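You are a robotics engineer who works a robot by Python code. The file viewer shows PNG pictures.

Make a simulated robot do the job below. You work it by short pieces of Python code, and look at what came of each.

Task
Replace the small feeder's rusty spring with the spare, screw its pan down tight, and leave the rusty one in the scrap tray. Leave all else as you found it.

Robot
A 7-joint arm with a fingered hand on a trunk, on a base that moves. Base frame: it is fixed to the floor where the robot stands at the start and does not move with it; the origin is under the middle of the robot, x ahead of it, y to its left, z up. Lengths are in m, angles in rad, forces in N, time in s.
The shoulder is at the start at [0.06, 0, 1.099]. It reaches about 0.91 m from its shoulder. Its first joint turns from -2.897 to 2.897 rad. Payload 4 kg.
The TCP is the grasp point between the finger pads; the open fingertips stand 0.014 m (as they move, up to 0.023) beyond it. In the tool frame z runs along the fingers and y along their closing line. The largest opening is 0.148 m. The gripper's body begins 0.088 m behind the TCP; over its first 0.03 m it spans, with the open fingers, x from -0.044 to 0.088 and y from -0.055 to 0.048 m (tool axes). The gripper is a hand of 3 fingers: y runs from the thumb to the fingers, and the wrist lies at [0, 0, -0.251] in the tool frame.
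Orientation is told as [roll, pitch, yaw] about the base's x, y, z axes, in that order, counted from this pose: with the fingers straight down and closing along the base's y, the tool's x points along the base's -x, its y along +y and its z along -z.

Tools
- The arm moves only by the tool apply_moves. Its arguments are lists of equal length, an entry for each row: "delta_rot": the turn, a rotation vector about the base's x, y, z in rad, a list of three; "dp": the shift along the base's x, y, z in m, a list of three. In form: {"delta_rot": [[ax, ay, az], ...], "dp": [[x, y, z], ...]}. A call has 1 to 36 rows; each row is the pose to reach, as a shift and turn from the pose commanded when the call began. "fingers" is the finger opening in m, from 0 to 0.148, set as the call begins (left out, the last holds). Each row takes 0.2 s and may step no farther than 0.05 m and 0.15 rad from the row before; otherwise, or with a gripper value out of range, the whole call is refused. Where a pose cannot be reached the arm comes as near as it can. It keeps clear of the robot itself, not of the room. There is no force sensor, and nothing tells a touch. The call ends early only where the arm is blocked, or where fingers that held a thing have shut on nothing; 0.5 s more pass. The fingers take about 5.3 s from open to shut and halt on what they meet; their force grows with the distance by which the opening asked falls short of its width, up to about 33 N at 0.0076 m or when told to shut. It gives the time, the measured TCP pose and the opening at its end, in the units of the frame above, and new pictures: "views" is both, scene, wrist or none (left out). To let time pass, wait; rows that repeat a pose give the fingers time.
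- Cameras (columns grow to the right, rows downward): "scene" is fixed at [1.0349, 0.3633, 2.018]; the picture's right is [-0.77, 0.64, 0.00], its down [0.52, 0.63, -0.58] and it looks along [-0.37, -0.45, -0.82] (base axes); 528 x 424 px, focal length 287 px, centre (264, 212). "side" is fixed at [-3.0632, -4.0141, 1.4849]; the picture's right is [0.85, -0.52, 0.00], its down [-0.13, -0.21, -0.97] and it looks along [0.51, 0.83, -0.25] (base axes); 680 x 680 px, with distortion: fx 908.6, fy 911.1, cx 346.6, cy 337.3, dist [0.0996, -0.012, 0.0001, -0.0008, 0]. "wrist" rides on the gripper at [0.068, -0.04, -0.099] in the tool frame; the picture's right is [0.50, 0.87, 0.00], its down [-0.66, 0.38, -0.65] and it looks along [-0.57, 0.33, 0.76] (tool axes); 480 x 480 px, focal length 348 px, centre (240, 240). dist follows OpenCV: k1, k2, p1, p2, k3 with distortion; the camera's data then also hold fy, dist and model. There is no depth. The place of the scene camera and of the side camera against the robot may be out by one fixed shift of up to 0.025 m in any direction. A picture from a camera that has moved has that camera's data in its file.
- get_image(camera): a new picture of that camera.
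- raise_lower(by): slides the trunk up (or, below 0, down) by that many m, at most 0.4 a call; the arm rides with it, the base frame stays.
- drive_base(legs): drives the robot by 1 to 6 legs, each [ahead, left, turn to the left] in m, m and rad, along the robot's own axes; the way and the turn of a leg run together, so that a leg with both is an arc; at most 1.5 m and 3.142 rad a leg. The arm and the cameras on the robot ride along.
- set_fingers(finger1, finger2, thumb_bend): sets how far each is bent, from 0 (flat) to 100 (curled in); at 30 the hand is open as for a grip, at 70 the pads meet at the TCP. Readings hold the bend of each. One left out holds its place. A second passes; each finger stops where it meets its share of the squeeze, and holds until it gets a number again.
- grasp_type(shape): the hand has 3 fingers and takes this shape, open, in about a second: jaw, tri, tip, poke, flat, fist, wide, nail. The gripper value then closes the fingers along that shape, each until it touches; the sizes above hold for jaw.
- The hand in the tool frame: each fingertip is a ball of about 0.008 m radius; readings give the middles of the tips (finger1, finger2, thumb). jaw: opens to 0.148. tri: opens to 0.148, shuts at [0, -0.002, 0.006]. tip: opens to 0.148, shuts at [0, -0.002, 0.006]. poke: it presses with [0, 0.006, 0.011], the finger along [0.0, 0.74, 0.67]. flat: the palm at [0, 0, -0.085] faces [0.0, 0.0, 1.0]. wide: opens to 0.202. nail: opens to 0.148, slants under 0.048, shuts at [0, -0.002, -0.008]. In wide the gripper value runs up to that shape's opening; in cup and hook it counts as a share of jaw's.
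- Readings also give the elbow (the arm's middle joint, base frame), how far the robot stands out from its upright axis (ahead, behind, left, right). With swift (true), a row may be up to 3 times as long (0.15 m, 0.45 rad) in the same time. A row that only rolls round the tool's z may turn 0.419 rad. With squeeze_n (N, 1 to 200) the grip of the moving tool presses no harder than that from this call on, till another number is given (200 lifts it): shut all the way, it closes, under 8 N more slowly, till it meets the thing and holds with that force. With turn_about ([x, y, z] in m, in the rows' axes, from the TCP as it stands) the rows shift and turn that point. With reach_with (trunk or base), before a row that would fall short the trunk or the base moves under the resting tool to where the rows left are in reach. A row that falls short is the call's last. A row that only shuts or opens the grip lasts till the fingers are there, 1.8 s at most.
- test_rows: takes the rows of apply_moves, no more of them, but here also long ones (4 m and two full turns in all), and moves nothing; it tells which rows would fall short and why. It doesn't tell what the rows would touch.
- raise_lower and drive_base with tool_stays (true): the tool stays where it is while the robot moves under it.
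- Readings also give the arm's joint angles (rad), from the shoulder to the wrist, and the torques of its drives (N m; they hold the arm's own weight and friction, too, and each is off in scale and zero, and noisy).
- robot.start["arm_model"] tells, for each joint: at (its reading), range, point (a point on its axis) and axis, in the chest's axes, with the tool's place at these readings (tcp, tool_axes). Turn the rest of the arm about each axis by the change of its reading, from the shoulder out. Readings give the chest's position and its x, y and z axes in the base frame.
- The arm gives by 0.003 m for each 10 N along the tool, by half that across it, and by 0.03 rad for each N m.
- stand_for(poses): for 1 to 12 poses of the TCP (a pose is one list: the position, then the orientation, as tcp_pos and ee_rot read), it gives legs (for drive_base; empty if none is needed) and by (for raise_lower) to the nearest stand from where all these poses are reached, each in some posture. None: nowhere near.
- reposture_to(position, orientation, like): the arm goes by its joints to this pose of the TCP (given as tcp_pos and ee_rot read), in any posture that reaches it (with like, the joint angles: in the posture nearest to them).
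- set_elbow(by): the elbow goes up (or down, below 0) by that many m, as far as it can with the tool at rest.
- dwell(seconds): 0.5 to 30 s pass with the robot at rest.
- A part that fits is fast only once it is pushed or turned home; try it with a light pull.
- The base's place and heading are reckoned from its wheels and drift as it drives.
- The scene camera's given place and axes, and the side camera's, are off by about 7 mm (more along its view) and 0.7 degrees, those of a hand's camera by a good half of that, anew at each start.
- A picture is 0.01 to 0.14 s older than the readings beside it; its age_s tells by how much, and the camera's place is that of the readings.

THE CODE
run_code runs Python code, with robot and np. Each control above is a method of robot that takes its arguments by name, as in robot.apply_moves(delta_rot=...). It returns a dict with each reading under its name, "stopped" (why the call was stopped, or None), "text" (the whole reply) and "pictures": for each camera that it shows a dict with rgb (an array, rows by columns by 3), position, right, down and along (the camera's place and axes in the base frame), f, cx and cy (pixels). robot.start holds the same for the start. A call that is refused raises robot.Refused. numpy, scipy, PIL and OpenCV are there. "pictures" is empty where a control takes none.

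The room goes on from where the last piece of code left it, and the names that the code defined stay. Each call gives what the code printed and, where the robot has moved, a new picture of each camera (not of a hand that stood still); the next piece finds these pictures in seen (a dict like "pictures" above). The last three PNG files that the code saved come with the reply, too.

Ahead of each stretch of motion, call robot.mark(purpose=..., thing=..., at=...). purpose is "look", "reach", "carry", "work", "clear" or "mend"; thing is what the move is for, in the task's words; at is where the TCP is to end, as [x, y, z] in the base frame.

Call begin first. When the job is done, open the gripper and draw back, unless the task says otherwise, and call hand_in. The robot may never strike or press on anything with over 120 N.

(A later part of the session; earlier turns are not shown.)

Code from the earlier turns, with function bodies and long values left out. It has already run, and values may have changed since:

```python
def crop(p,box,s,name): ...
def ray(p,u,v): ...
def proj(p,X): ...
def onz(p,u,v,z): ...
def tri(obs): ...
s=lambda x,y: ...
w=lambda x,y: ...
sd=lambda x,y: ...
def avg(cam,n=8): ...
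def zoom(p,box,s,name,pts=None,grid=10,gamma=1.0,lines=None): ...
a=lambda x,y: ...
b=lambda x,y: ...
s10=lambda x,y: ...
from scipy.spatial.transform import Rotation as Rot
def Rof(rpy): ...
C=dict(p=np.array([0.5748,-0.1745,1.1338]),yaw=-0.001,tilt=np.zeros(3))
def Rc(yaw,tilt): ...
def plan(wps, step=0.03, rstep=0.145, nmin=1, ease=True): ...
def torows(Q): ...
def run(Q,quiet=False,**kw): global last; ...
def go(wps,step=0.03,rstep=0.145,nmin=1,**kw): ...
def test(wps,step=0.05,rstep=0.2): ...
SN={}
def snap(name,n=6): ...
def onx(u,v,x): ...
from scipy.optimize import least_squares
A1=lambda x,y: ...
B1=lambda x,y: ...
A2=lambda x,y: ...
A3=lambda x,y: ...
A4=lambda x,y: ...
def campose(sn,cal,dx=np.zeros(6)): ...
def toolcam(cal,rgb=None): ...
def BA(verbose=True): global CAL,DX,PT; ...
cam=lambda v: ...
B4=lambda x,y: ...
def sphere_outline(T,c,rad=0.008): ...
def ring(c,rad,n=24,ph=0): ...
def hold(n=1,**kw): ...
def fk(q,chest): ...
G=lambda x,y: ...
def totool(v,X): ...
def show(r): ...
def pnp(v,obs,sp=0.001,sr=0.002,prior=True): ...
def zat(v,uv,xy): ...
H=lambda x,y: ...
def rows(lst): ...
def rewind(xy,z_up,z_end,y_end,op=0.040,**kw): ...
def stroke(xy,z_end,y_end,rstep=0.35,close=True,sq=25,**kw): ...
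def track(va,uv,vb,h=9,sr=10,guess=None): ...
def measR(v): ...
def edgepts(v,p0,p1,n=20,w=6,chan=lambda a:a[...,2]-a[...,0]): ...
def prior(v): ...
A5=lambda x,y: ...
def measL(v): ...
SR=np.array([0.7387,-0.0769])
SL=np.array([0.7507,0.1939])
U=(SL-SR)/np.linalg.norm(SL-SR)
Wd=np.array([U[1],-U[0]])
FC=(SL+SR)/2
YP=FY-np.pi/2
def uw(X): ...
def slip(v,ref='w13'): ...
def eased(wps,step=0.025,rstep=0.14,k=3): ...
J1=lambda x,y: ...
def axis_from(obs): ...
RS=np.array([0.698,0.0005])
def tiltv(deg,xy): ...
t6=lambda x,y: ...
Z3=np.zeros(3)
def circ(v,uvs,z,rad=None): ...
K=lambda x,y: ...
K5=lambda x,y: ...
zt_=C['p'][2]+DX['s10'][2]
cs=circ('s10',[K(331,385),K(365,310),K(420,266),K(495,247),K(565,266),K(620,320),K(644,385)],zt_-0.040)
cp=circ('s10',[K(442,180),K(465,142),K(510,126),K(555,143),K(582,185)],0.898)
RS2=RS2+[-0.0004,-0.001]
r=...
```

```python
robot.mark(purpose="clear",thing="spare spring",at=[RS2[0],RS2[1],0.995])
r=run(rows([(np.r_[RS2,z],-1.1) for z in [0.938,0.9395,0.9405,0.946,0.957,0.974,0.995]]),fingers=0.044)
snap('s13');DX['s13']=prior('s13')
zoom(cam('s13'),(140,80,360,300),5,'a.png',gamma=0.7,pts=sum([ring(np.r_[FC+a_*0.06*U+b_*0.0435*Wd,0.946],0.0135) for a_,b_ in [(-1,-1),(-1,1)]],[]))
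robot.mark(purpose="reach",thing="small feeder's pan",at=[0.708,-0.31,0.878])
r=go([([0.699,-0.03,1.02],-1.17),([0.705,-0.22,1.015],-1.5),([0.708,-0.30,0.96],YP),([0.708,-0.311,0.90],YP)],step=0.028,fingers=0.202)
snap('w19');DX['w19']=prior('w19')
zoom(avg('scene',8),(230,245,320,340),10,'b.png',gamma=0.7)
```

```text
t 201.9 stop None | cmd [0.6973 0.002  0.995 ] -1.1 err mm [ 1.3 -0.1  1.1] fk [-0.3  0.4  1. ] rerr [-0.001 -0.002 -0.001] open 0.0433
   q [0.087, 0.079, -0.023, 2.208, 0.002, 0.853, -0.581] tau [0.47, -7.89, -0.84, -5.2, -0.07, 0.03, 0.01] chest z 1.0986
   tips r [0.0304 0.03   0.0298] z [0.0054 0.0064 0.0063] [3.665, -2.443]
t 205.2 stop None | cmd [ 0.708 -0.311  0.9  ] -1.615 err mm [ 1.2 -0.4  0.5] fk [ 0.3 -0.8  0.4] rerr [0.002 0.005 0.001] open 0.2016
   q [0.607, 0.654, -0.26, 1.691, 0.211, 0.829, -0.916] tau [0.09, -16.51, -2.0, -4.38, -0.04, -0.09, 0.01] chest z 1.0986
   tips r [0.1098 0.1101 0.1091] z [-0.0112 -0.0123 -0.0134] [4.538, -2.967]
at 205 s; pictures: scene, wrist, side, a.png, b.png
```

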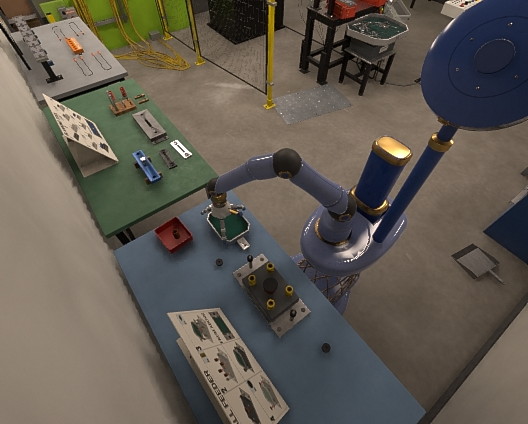

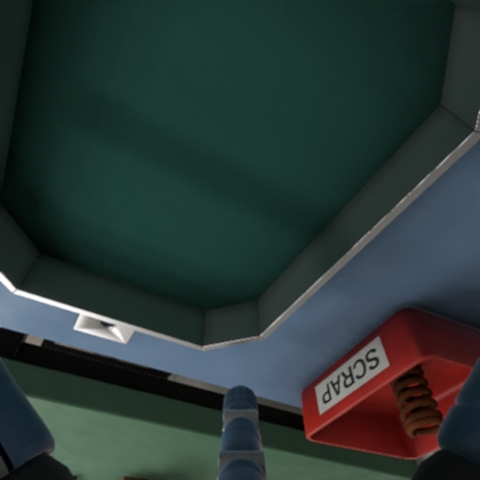

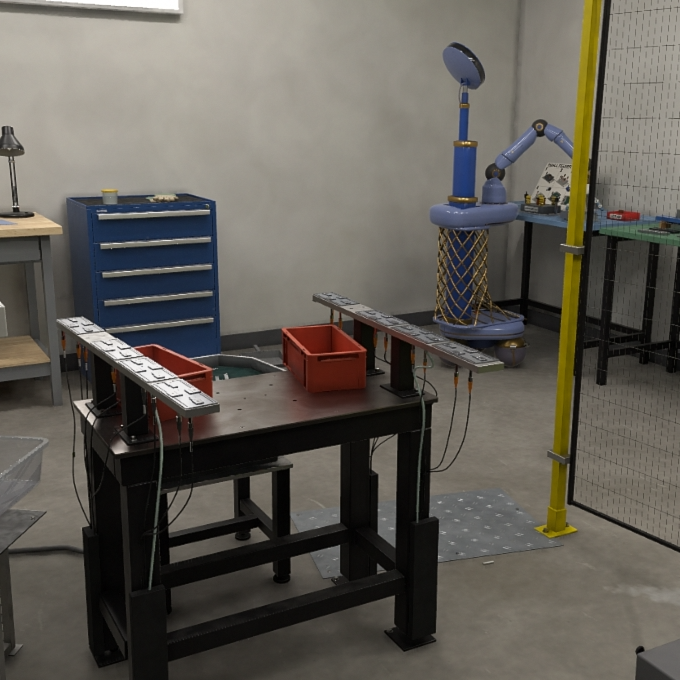

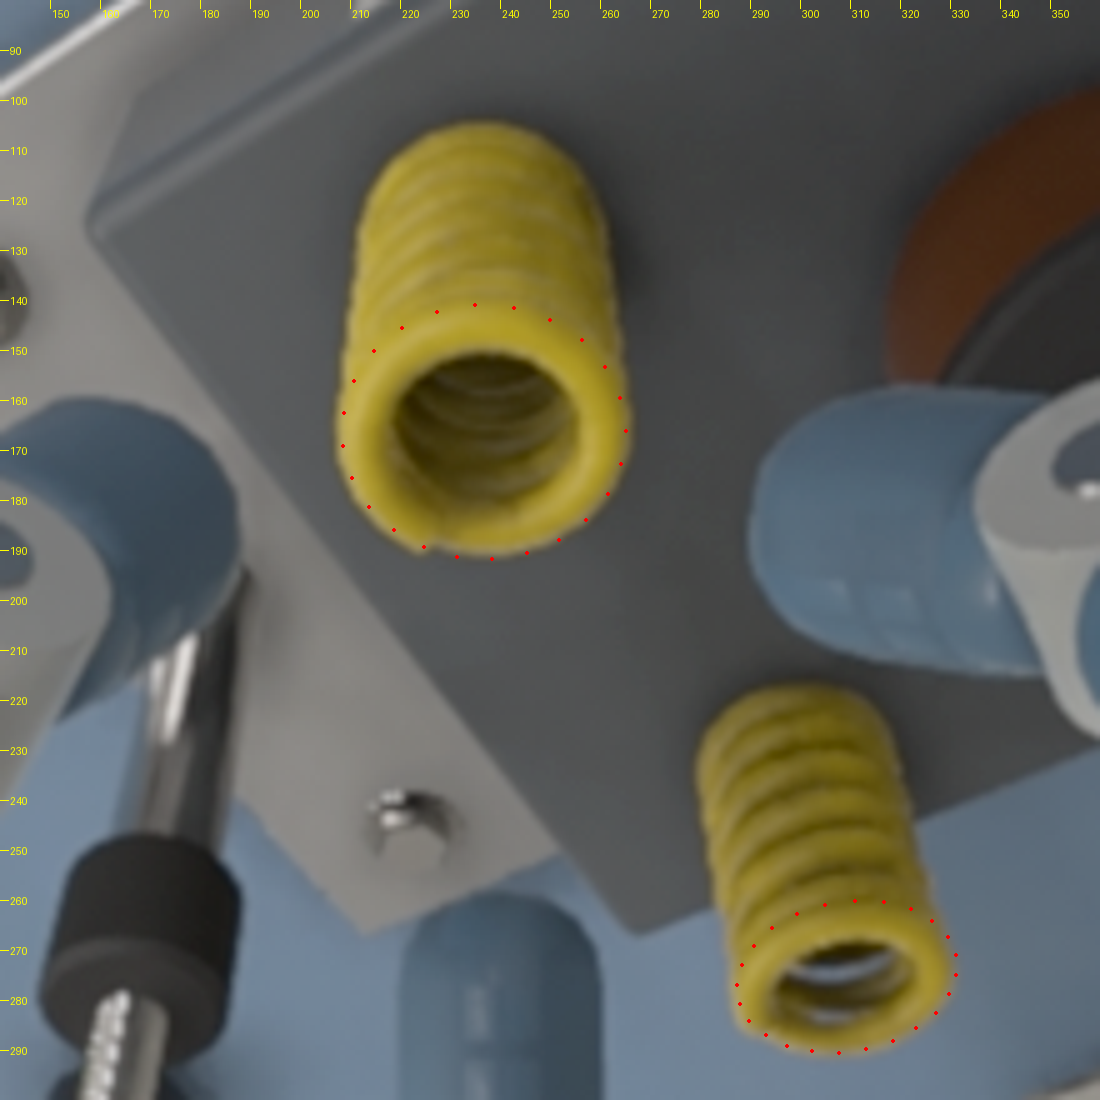

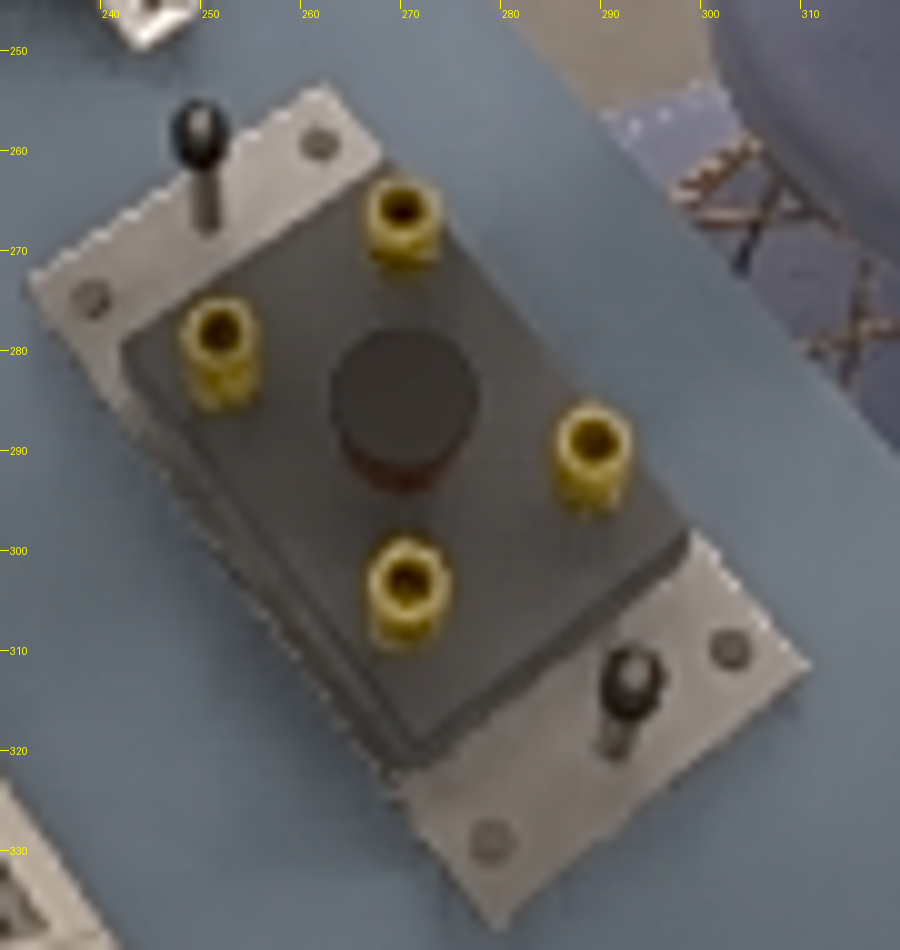

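```python
r=go([([0.707,-0.3108,0.878],)],step=0.006)
r=hold(1,fingers=0.0,squeeze_n=33)
snap('w20',3);slip('w20')
robot.mark(purpose="carry",thing="small feeder's pan",at=[0.7622,0.0577,0.97])
r=go([([0.707,-0.3108,0.892],)],step=0.004)
snap('w21',3);slip('w21')
```

```text
t 206.3 stop None | cmd [ 0.707  -0.3108  0.878 ] -1.615 err mm [ 1.8 -0.1  1.9] fk [ 0.2 -0.6  0.5] rerr [ 0.     0.005 -0.001] open 0.2016
   q [0.614, 0.691, -0.25, 1.705, 0.222, 0.777, -0.923] tau [0.37, -16.9, -1.77, -4.3, -0.06, -0.1, 0.01] chest z 1.0986
   tips r [0.1098 0.1101 0.1091] z [-0.0112 -0.0123 -0.0134] [4.538, -2.967]
t 208.0 stop None | cmd [ 0.707  -0.3108  0.878 ] -1.615 err mm [ 0.3 -0.8  1.9] fk [ 1.1 -0.2  2.9] rerr [-0.     0.007  0.002] open 0.1804
   q [0.611, 0.689, -0.251, 1.7, 0.218, 0.785, -0.92] tau [-0.35, -14.08, -1.77, -4.19, 0.06, -0.31, 0.05] chest z 1.0987
   tips r [0.098  0.095  0.0979] z [-0.0051 -0.0041 -0.0051] [4.538, -2.967]
[[-0.2, -3.3], [1.0, -3.3], [0.4, -4.8], [3.6, -7.2], [0.0, -6.4]]
t 209.3 stop None | cmd [ 0.707  -0.3108  0.892 ] -1.615 err mm [ 1.5 -1.3  1.5] fk [ 1.6 -0.4  1.9] rerr [-0.001 -0.001  0.002] open 0.1789
   q [0.611, 0.661, -0.253, 1.702, 0.215, 0.805, -0.92] tau [0.13, -18.97, -2.23, -6.13, -0.16, 0.07, 0.02] chest z 1.0986
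   tips r [0.0976 0.095  0.0979] z [-0.0049 -0.0041 -0.0051] [4.538, -2.967]
[[0.0, -4.1], [0.9, -3.9], [1.0, -6.0], [3.2, -7.2], [1.0, -7.7]]
at 209 s; pictures: scene, wrist, side
```

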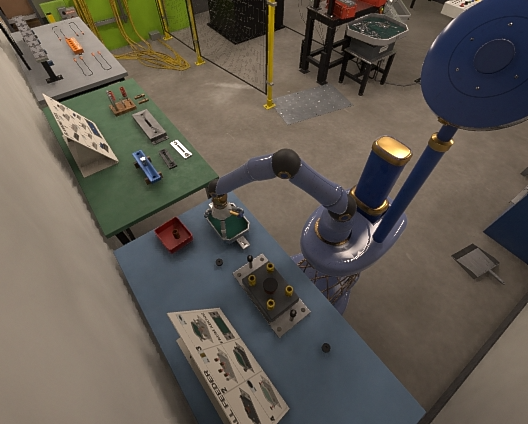

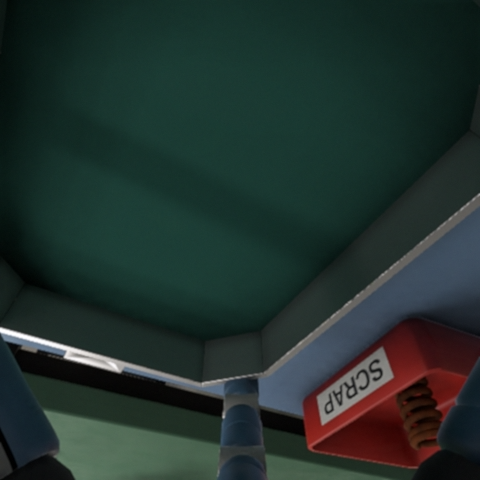

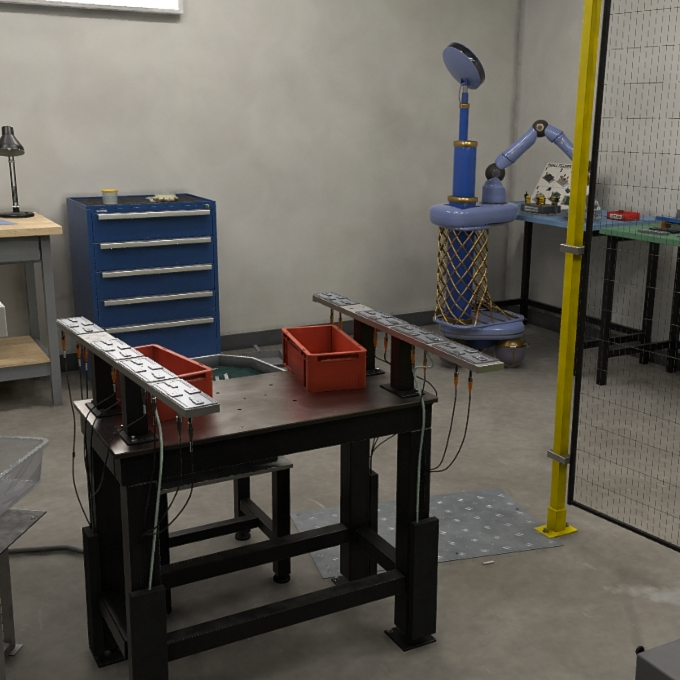

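```python
r=run(eased([([0.708,-0.31,0.95],),([0.718,-0.275,1.01],),([0.748,-0.1,1.022],),([0.7615,0.045,1.016],),([0.7622,0.0577,0.999],)]))
snap('w22',6);DX['w22']=prior('w22');slip('w22')
zoom(cam('w22'),(0,0,480,480),2,'a.png',gamma=0.55,grid=20)
zoom(cam('w12'),(0,0,480,480),2,'b.png',gamma=0.55,grid=20)
```

```text
t 214.3 stop None | cmd [0.7622 0.0577 0.999 ] -1.615 err mm [ 0.3 -0.8  0.9] fk [-0.6  0.8 -0.4] rerr [-0.     0.001  0.   ] open 0.1758
   q [-0.098, 0.241, -0.054, 1.984, 0.016, 0.918, 0.08] tau [0.8, -13.59, -0.74, -6.43, 0.06, -0.07, -0.01] chest z 1.0986
   tips r [0.0967 0.095  0.0995] z [-0.0034 -0.0039 -0.0047] [3.84, -4.014]
[[-1.4, -5.1], [-1.7, -4.0], [-0.9, -6.2], [0.8, -8.1], [-1.9, -8.2]]
at 214 s; pictures: scene, wrist, side, a.png, b.png
```

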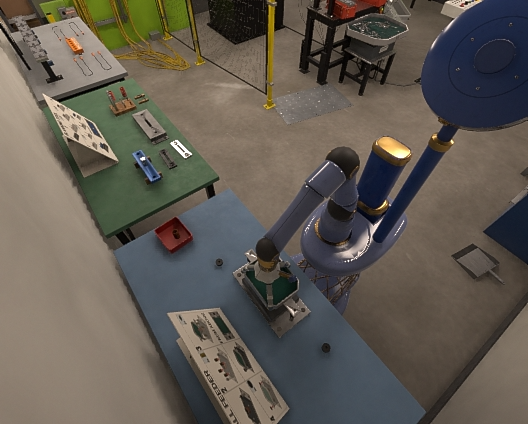

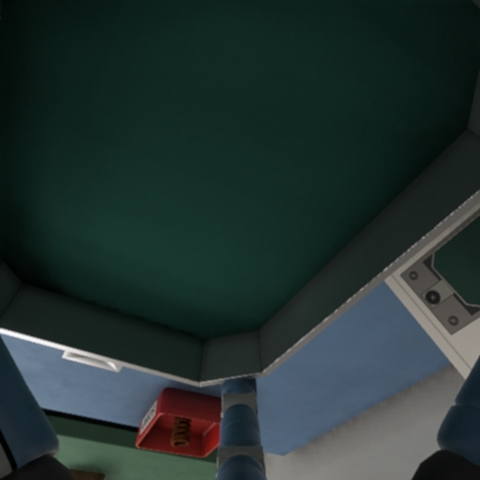

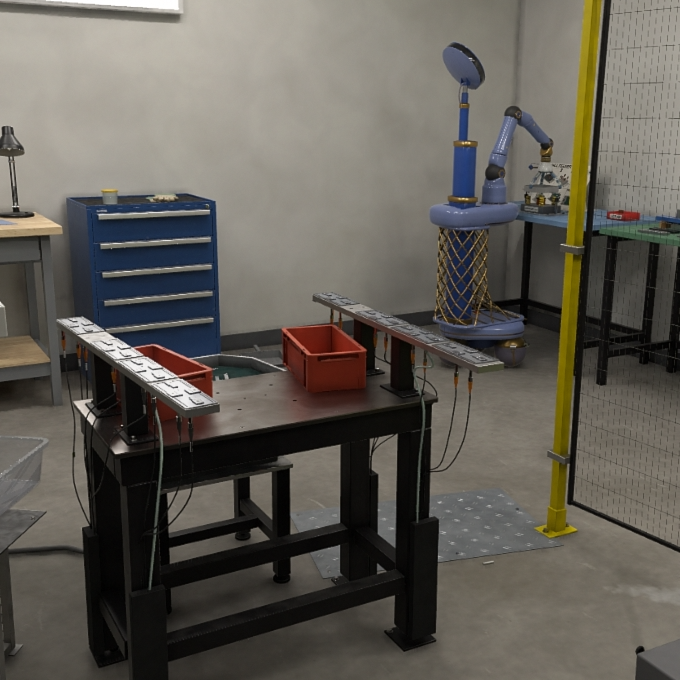

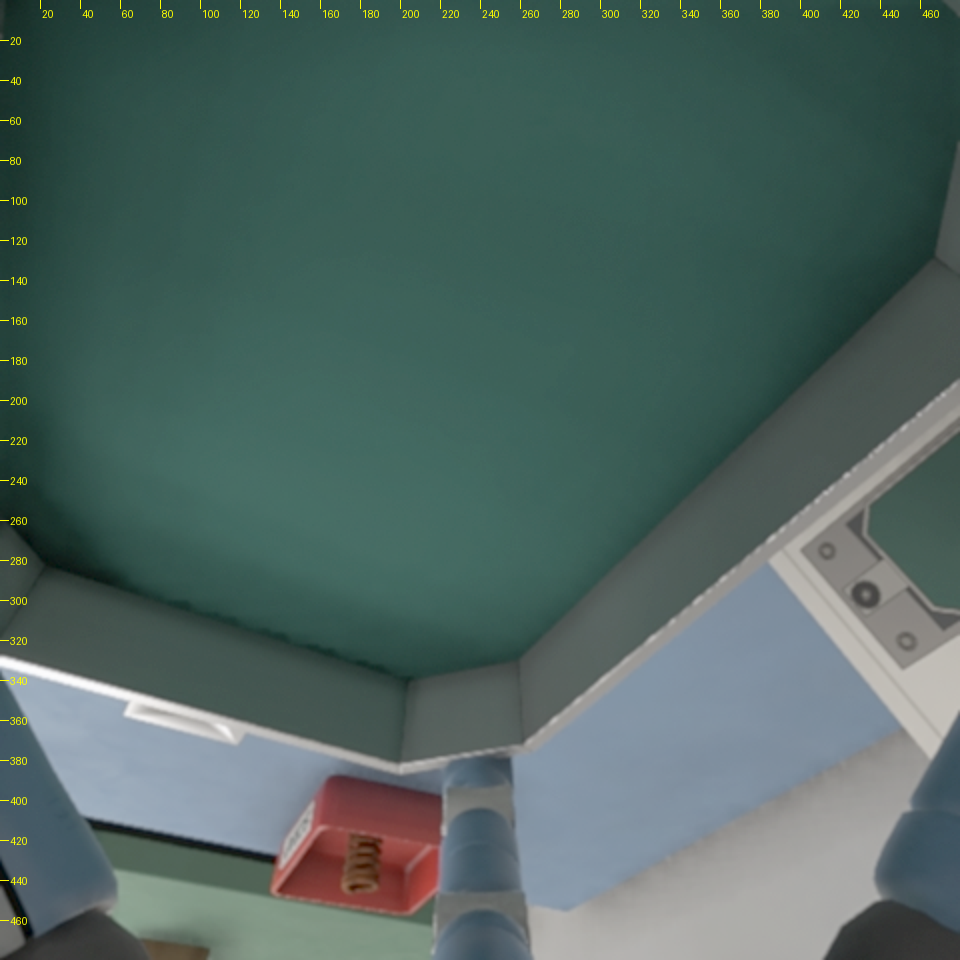

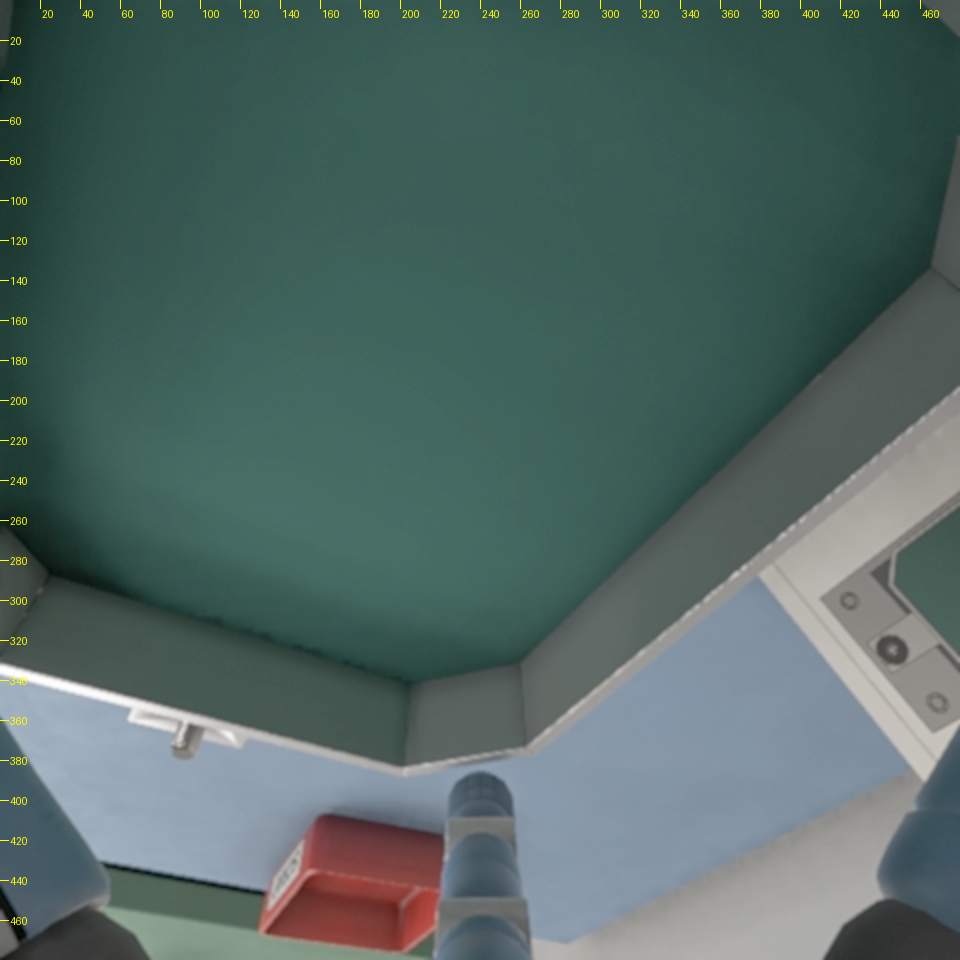

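```python
BG=dict(c1=((424.7,300.2),(399.3,251.5)),c2=((446,325),(416.7,270.7)),c3=((468.7,351.3),(434.8,290.8)),t1=((161,407),(168,368.5)),t2=((201,475),(205,438)),t3=((130,465),(139,427)),t4=((283,470.5),(282,439.5)))
BGX={k:tri([(cam('w12'),*a_),(cam('w6'),*b_)])[0] for k,(a_,b_) in BG.items()}
PANF=dict(r1=((202.3,385.7),0.981),r2=((264.5,375.3),0.981),e1=((64.5,359.5),0.955),e2=((120.5,373.5),0.955),f1=((466,134),0.957),f2=((24,287),0.957),f3=((205,341.5),0.957),f4=((260,331.5),0.957))
PANX={k:onz(cam('w12'),*uv,z) for k,(uv,z) in PANF.items()}
PC=np.r_[FC,0.955]
def panfit(v,ref='w12',verbose=True):
    ob={k:track(ref,BG[k][0],v,7,6,guess=proj(cam(v),BGX[k])) for k in BG}
    X={k:(lambda o,d:o+d*((BGX[k]-o)@d))(*ray(cam(ref),*BG[k][0])) for k in BG}
    d0=prior(v)
    f=lambda d:np.concatenate([(proj(campose(SN[v],CAL,d),X[k])-ob[k])/0.35 for k in ob]+[(d-d0)[:3]/0.0008,(d-d0)[3:]/0.002])
    s1_=least_squares(f,d0,x_scale=1e-3,loss='soft_l1');cv_=campose(SN[v],CAL,s1_.x)
    op={k:track(ref,PANF[k][0],v,7 if k[0]!='e' else 4,9) for k in PANF}
    g=lambda d:np.concatenate([(proj(cv_,Rot.from_rotvec(d[3:]).apply(PANX[k]-PC)+PC+d[:3])-op[k])/0.35 for k in op])
    s2_=least_squares(g,np.r_[0,0,SN[v]['C']['p'][2]-0.971,0,0,0],x_scale=1e-3,loss='soft_l1')
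    d=s2_.x;hr=[(Rot.from_rotvec(d[3:]).apply(np.r_[S_,0.955]-PC)+PC+d[:3]-np.r_[S_,0.955])*1e3 for S_ in (SR,SL)]
    print(v,'hand',(s1_.x*1e3).round(1),'res',np.abs(s1_.fun[:-6]*.35).max().round(1),'| pan',(d*1e3).round(1),'res',np.abs(s2_.fun*.35).max().round(1),'holes R',hr[0].round(1),'L',hr[1].round(1))
    return d
for v in ['w7','w13','w14','w15','w22']: d=panfit(v)
```

```text
w7 hand [-0.8 -1.3  0.8  5.7  1.1  5. ] res 5.9 | pan [ -1.6  -1.3  -1.  -10.6   1.2   5. ] res 3.2 holes R [-1.  -1.3  0.4] L [-2.3 -1.3 -2.5]
w13 hand [ 1.5  0.4  1.7  1.4 -2.1  3.5] res 0.3 | pan [-0.   0.   0.2 -0.2  3.4 -0.3] res 0.3 holes R [-0.1  0.   0.3] L [0.  0.  0.2]
w14 hand [ 1.  -0.2 -2.2  1.6 -4.5  2.2] res 0.7 | pan [-0.  -0.3  7.1  0.7  0.1 -2.3] res 0.7 holes R [-0.3 -0.3  7. ] L [ 0.3 -0.3  7.2]
w15 hand [ 1.4 -1.9 -0.7  6.  -6.   5. ] res 3.0 | pan [-0.4 -1.9 36.7  3.6  4.5  0.1] res 0.5 holes R [-0.4 -1.9 36.2] L [-0.4 -1.9 37.2]
w22 hand [-0.  -0.7 -0.   1.2  0.3  1.6] res 2.6 | pan [-2.6  1.2 27.8 -2.7 -7.3 -4.3] res 0.4 holes R [-3.2  1.2 28.1] L [-2.   1.2 27.5]
at 214 s; pictures: none, as the robot has not moved
```

```python
r=go([([0.7646,0.0568,0.991],YP+0.004,np.array([0.002,0.005,0]))],nmin=3)
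snap('w23',6);DX['w23']=prior('w23');slip('w23');panfit('w23')
zoom(cam('w23'),(40,260,480,480),3,'a.png',gamma=0.6,grid=20,pts=list(BGX.values()))
for k in BG: print(k,(np.array(track('w12',BG[k][0],'w23',7,6,guess=proj(cam('w23'),BGX[k])))-proj(cam('w23'),BGX[k])).round(1),(proj(cam('w12'),BGX[k])-BG[k][0]).round(1))
```

```text
t 215.1 stop None | cmd [0.7646 0.0568 0.991 ] -1.611 err mm [-0.2 -0.6 -0.9] fk [-0.7  1.   0. ] rerr [ 0.003 -0.001  0.006] open 0.1759
   q [-0.091, 0.26, -0.052, 1.984, 0.023, 0.902, 0.061] tau [0.48, -13.39, -0.6, -6.75, 0.08, 0.11, 0.01] chest z 1.0986
   tips r [0.0967 0.095  0.0995] z [-0.0034 -0.0039 -0.0047] [3.84, -4.014]
[[-1.6, -4.8], [-1.8, -3.9], [-0.8, -6.2], [0.9, -8.1], [-1.7, -8.1]]
w23 hand [-0.5 -0.8  0.6  1.9 -2.3  1.2] res 2.0 | pan [-0.7  0.2 20.5  0.1 -5.5 -0.2] res 0.4 holes R [-0.8  0.2 20.5] L [-0.7  0.2 20.6]
c1 [ 1.9 -2.8] [-0.6  0.2]
c2 [ 1.8 -2.8] [-0.6  0.2]
c3 [ 1.9 -2.9] [-0.5  0.2]
t1 [ 2.7 -1.4] [-0.6 -0. ]
t2 [-0.2  0. ] [-0. -0.]
t3 [ 2.1 -0.9] [-0.3 -0. ]
t4 [ 2.1 -2.3] [0.3 0. ]
at 215 s; pictures: scene, wrist, side, a.png
```

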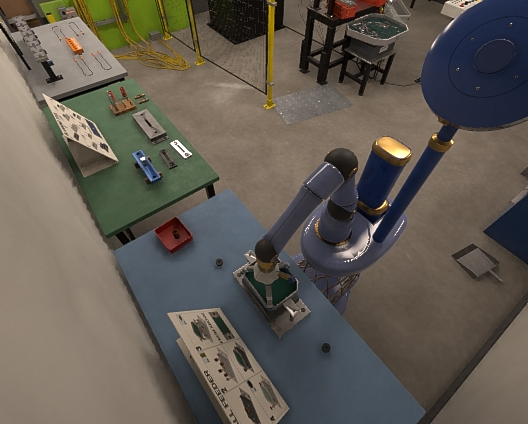

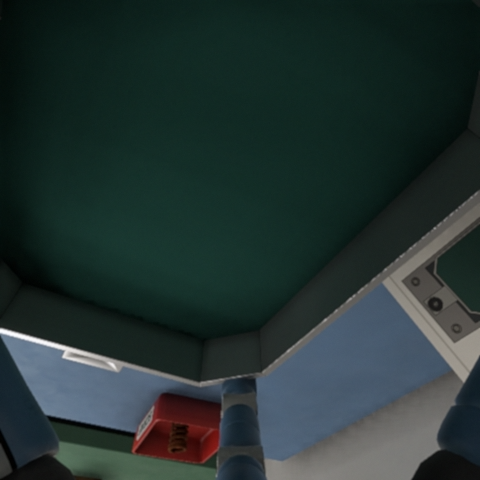

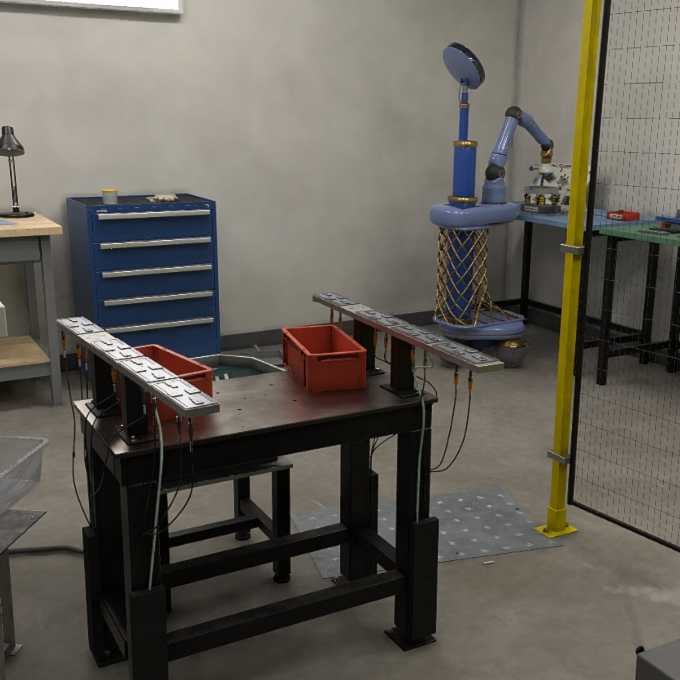

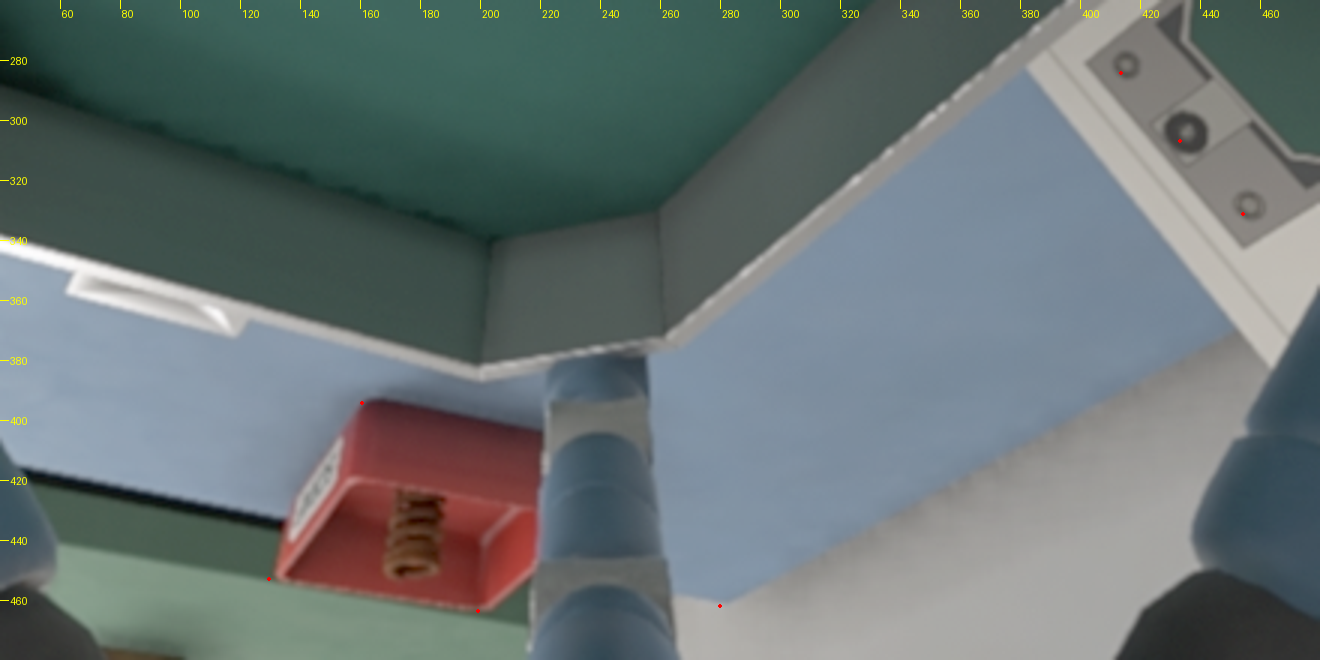

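```python
BG.pop('t2')
r=go([([0.765,0.0567,0.988],),([0.765,0.0567,0.979],)],step=0.0025)
snap('w24',4);DX['w24']=prior('w24');d=panfit('w24')
if d[2]<0.0105 and abs(d[3])<0.015:
    r=go([([0.765,0.0567,0.9675],)],step=0.0025)
    snap('w25',4);DX['w25']=prior('w25');d=panfit('w25')
    zoom(cam('w25'),(40,290,320,450),5,'a.png',gamma=0.6)
crop(avg('side',6),(505,150,585,220),12,'c.png')
crop(avg('scene',6),(220,230,325,345),9,'b.png')
```

```text
t 216.4 stop None | cmd [0.765  0.0567 0.979 ] -1.611 err mm [ 0.5 -1.8 -0.4] fk [0.  0.4 0.7] rerr [ 0.002 -0.002  0.005] open 0.1759
   q [-0.089, 0.281, -0.052, 1.995, 0.024, 0.869, 0.059] tau [0.44, -13.91, -0.73, -6.47, -0.16, -0.14, -0.02] chest z 1.0986
   tips r [0.0967 0.095  0.0995] z [-0.0034 -0.0039 -0.0047] [3.84, -4.014]
w24 hand [ 0.1 -0.9  0.4  2.2 -1.9  0.8] res 0.3 | pan [ 0.2 -0.1  8.4  0.6 -3.2 -1.7] res 0.5 holes R [-0.  -0.1  8.3] L [ 0.4 -0.1  8.5]
t 217.8 stop None | cmd [0.765  0.0567 0.9675] -1.611 err mm [ 0.2 -0.9  3.3] fk [-0.4  0.1  3.1] rerr [0.    0.006 0.003] open 0.1758
   q [-0.089, 0.302, -0.052, 1.998, 0.024, 0.853, 0.061] tau [0.36, -10.24, -0.94, -4.56, -0.1, -0.25, -0.05] chest z 1.0987
   tips r [0.0967 0.095  0.0995] z [-0.0034 -0.0039 -0.0047] [3.84, -4.014]
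w25 hand [ 0.4 -0.8  3.1  1.7  4.1  1.3] res 0.5 | pan [ 0.2 -0.2  0.2 -0.2  2.5 -0.7] res 0.4 holes R [ 0.1 -0.1  0.2] L [ 0.3 -0.2  0.1]
at 218 s; pictures: scene, wrist, side, a.png, c.png, b.png
```

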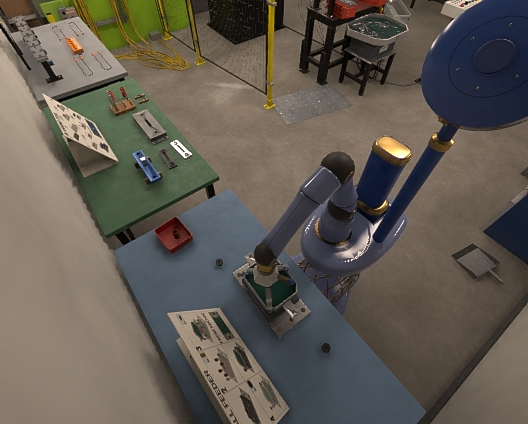

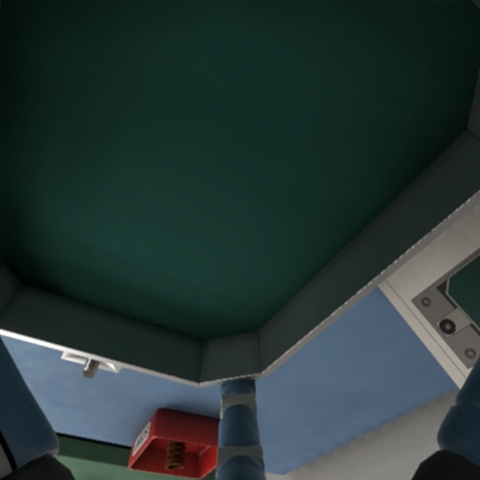

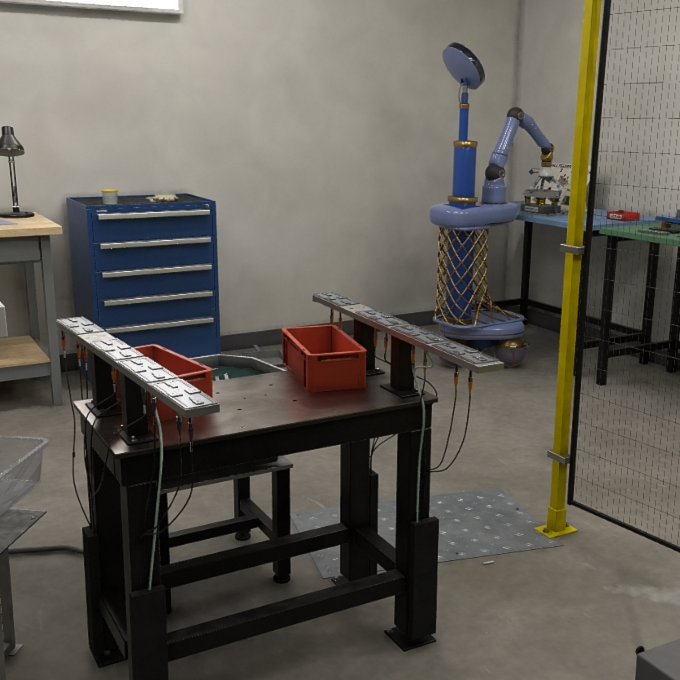

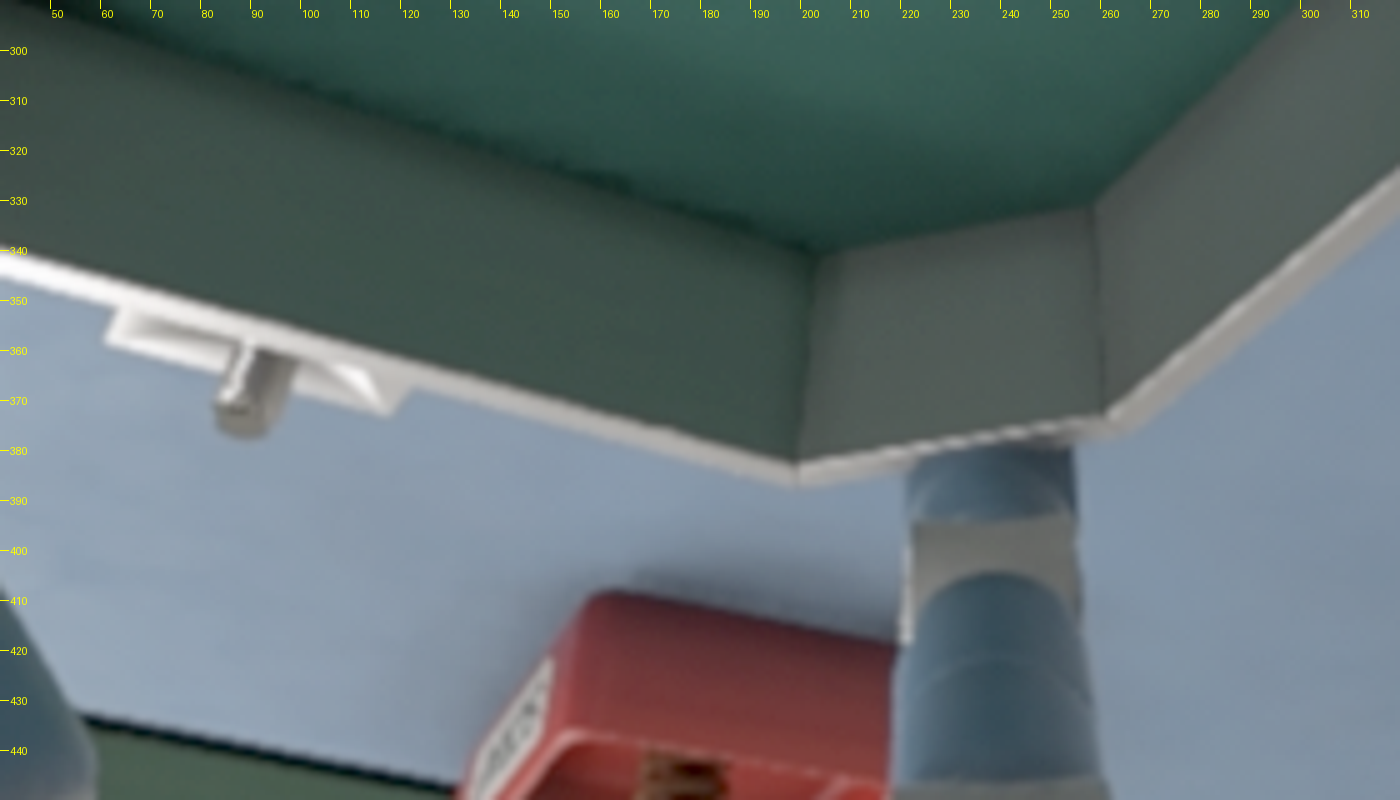

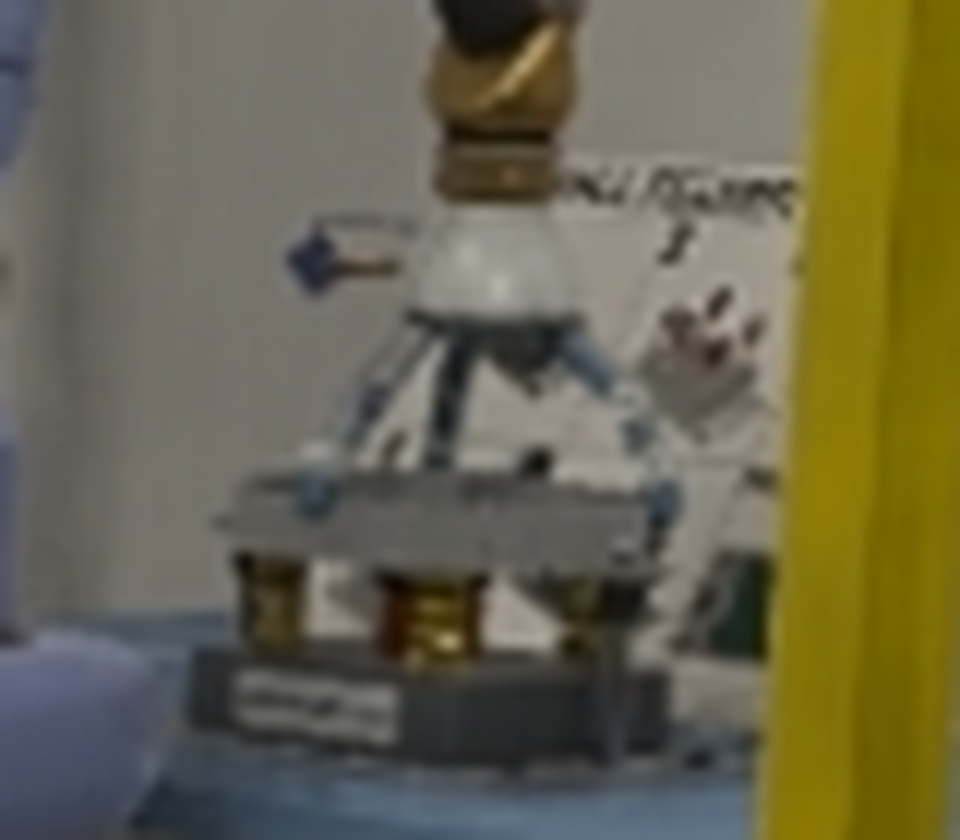

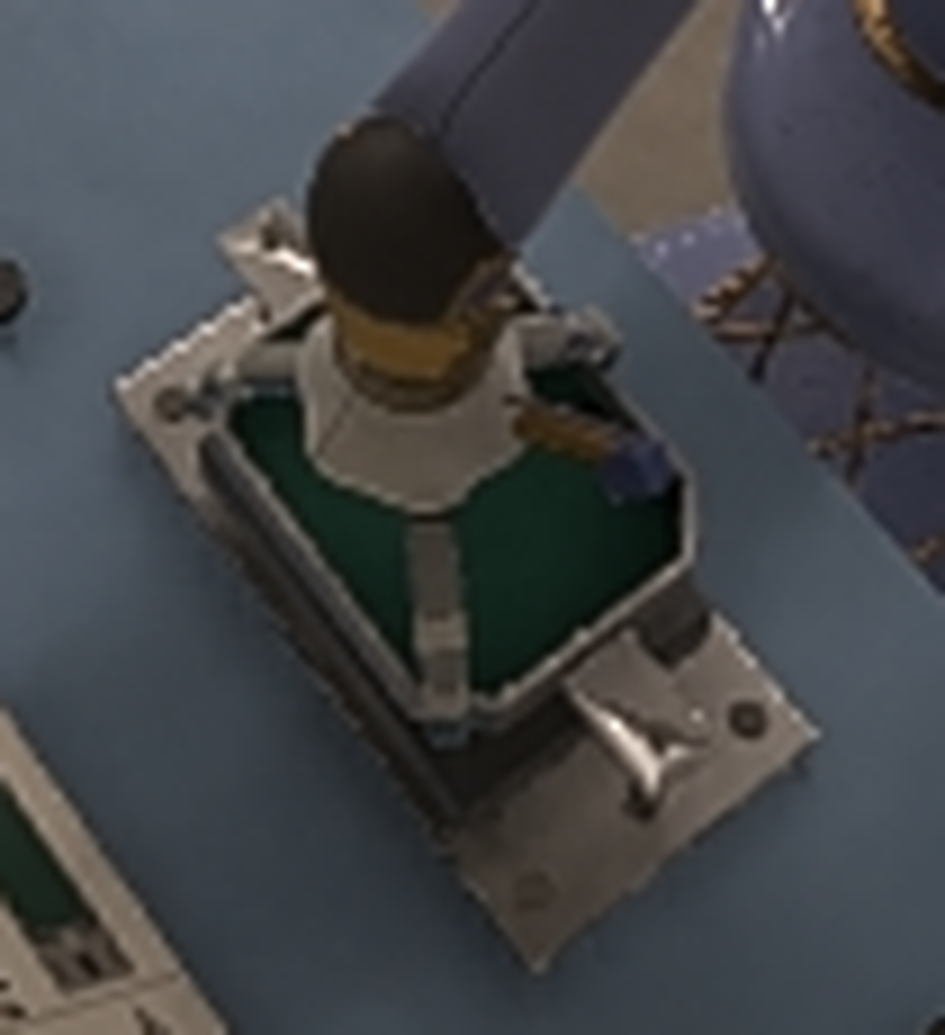

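```python
robot.mark(purpose="clear",thing="small feeder's pan",at=[0.764,0.057,1.0])
p0=C['p'].copy()
r=run(rows([(p0+[0,0,z],C['yaw']) for z in [0.001,0.002,0.003,0.008,0.019,0.033]]),fingers=0.202)
snap('w26',4);DX['w26']=prior('w26')
PR=np.array([0.831,-0.1806,0.8695])
robot.mark(purpose="reach",thing="small feeder's right thumb nut",at=PR.tolist())
r=go([([0.775,0.01,1.02],-1.25,Z3),([0.825,-0.165,1.005],0.0,Z3),([0.831,-0.1806,0.95],0.441,Z3),([0.831,-0.1806,0.90],0.441,Z3)],step=0.022,fingers=0.042)
snap('n1');DX['n1']=prior('n1');zoom(cam('n1'),(150,100,330,270),5,'a.png',gamma=0.6,pts=ring([0.831,-0.1806,0.868],0.016,12,0.441+np.pi/12)+[[0.831,-0.1806,0.868]])
```

```text
t 219.4 stop None | cmd [0.765  0.0567 1.0005] -1.611 err mm [-0.4  0.5  1.4] fk [0.2 0.7 0.4] rerr [0.003 0.    0.002] open 0.2017
   q [-0.089, 0.25, -0.052, 1.963, 0.023, 0.934, 0.063] tau [0.57, -10.74, -0.85, -5.47, -0.05, 0.03, -0.01] chest z 1.0986
   tips r [0.1106 0.1103 0.1087] z [-0.0126 -0.0123 -0.014 ] [3.84, -4.014]
t 223.5 stop None | cmd [ 0.831  -0.1806  0.9   ] 0.441 err mm [ 1.5 -0.7 -0.6] fk [ 1.8 -0.6  1.5] rerr [-0.002  0.002  0.003] open 0.0417
   q [0.536, 0.702, 0.138, 1.576, -0.119, 0.873, -2.368] tau [0.0, -17.55, -0.06, -4.7, -0.11, -0.14, 0.06] chest z 1.0987
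   tips r [0.0281 0.0282 0.0294] z [0.0064 0.006  0.0058] [6.109, -1.222]
at 223 s; pictures: scene, wrist, side, a.png
```

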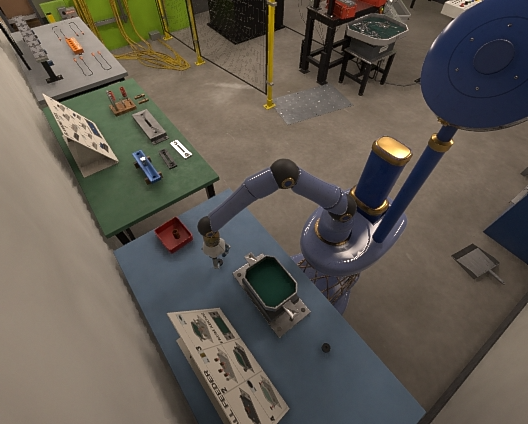

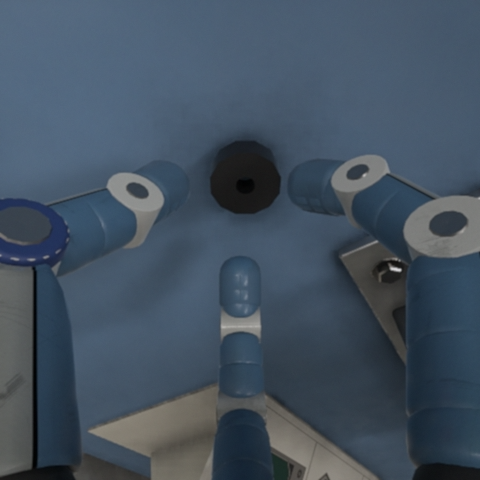

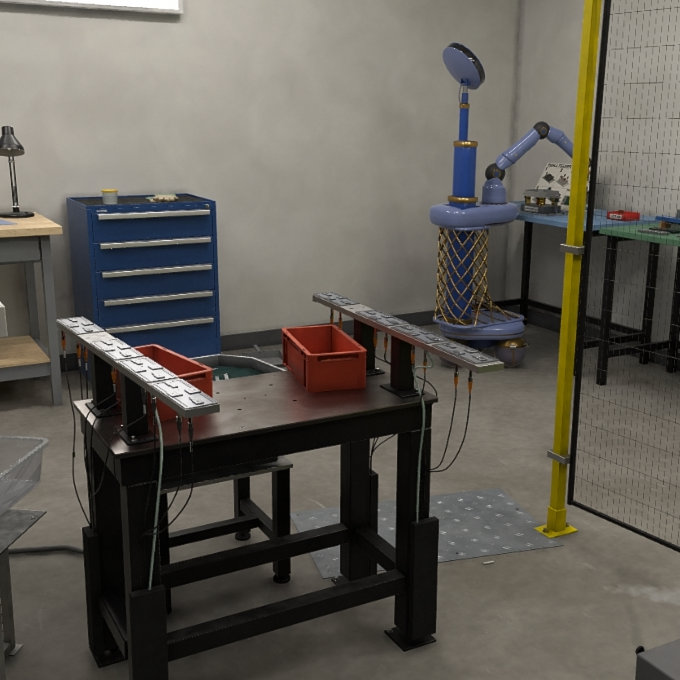

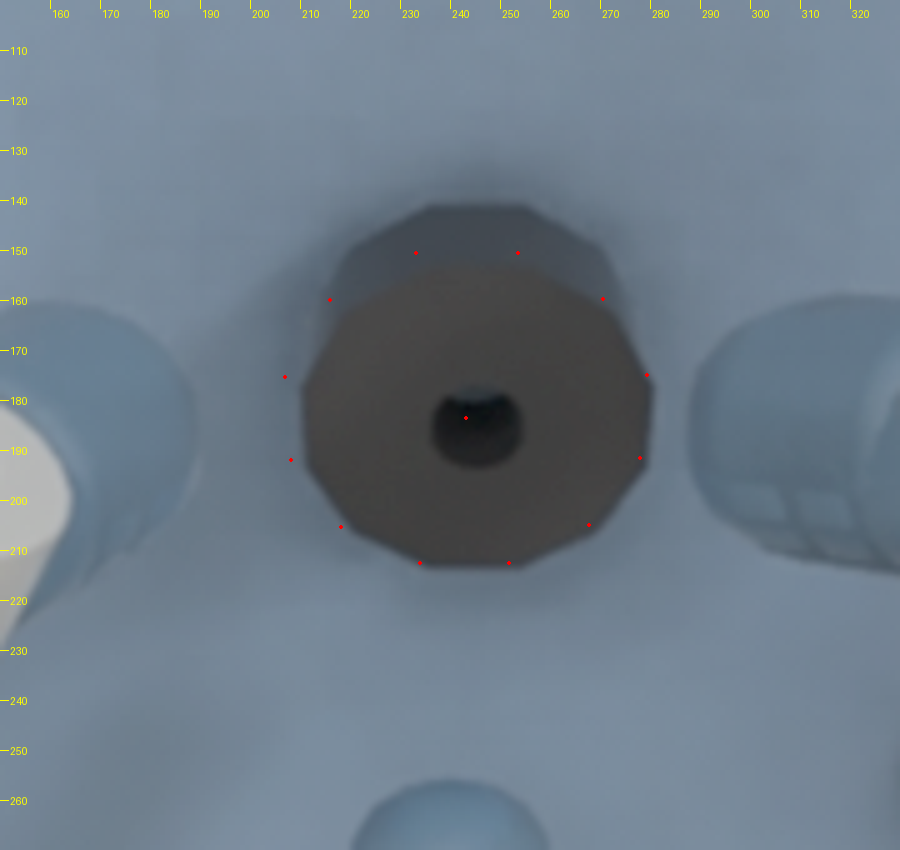

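```python
N1=lambda x,y:(150+x/5,100+y/5)
V=[N1(301,390),N1(305,465),N1(352,533),N1(425,570),N1(522,569),N1(598,532),N1(648,465),N1(654,388)]
for z in [0.862,0.865,0.868]: print(z,circ('n1',V,z),onz(cam('n1'),*N1(476,427),z).round(4))
N2=lambda x,y:(150+x/5,120+y/5)
V2=[N2(247,530),N2(255,615),N2(312,685),N2(403,724),N2(520,725),N2(608,685),N2(668,615),N2(679,530)]
for z in [0.862,0.865,0.868]: print(z,circ('p2',V2,z))
V4=[A4(*q)[1:] for q in [(540,771),(612,757),(681,650),(465,761),(411,716),(389,652)]];print(circ('w4',V4,0.9715))
print(tri([(cam('n1'),*N1(476,427)),(cam('p2'),*N2(462,573)),(cam('w6'),983/5,150+774/5)]))
```

```text
0.862 [ 0.8328 -0.176   0.0164] [ 0.8327 -0.1763  0.862 ]
0.865 [ 0.8318 -0.1775  0.016 ] [ 0.8317 -0.1778  0.865 ]
0.868 [ 0.8308 -0.1791  0.0157] [ 0.8308 -0.1794  0.868 ]
0.862 [ 0.8365 -0.1807  0.0168]
0.865 [ 0.834  -0.1806  0.0163]
0.868 [ 0.8316 -0.1804  0.0158]
[ 0.7385 -0.0766  0.016 ]
(array([ 0.8303, -0.1799,  0.8683]), [array([ 0.3, -1. ]), array([ 1.4, -2.1]), array([0.5, 0.8])])
at 223 s; pictures: none, as the robot has not moved
```

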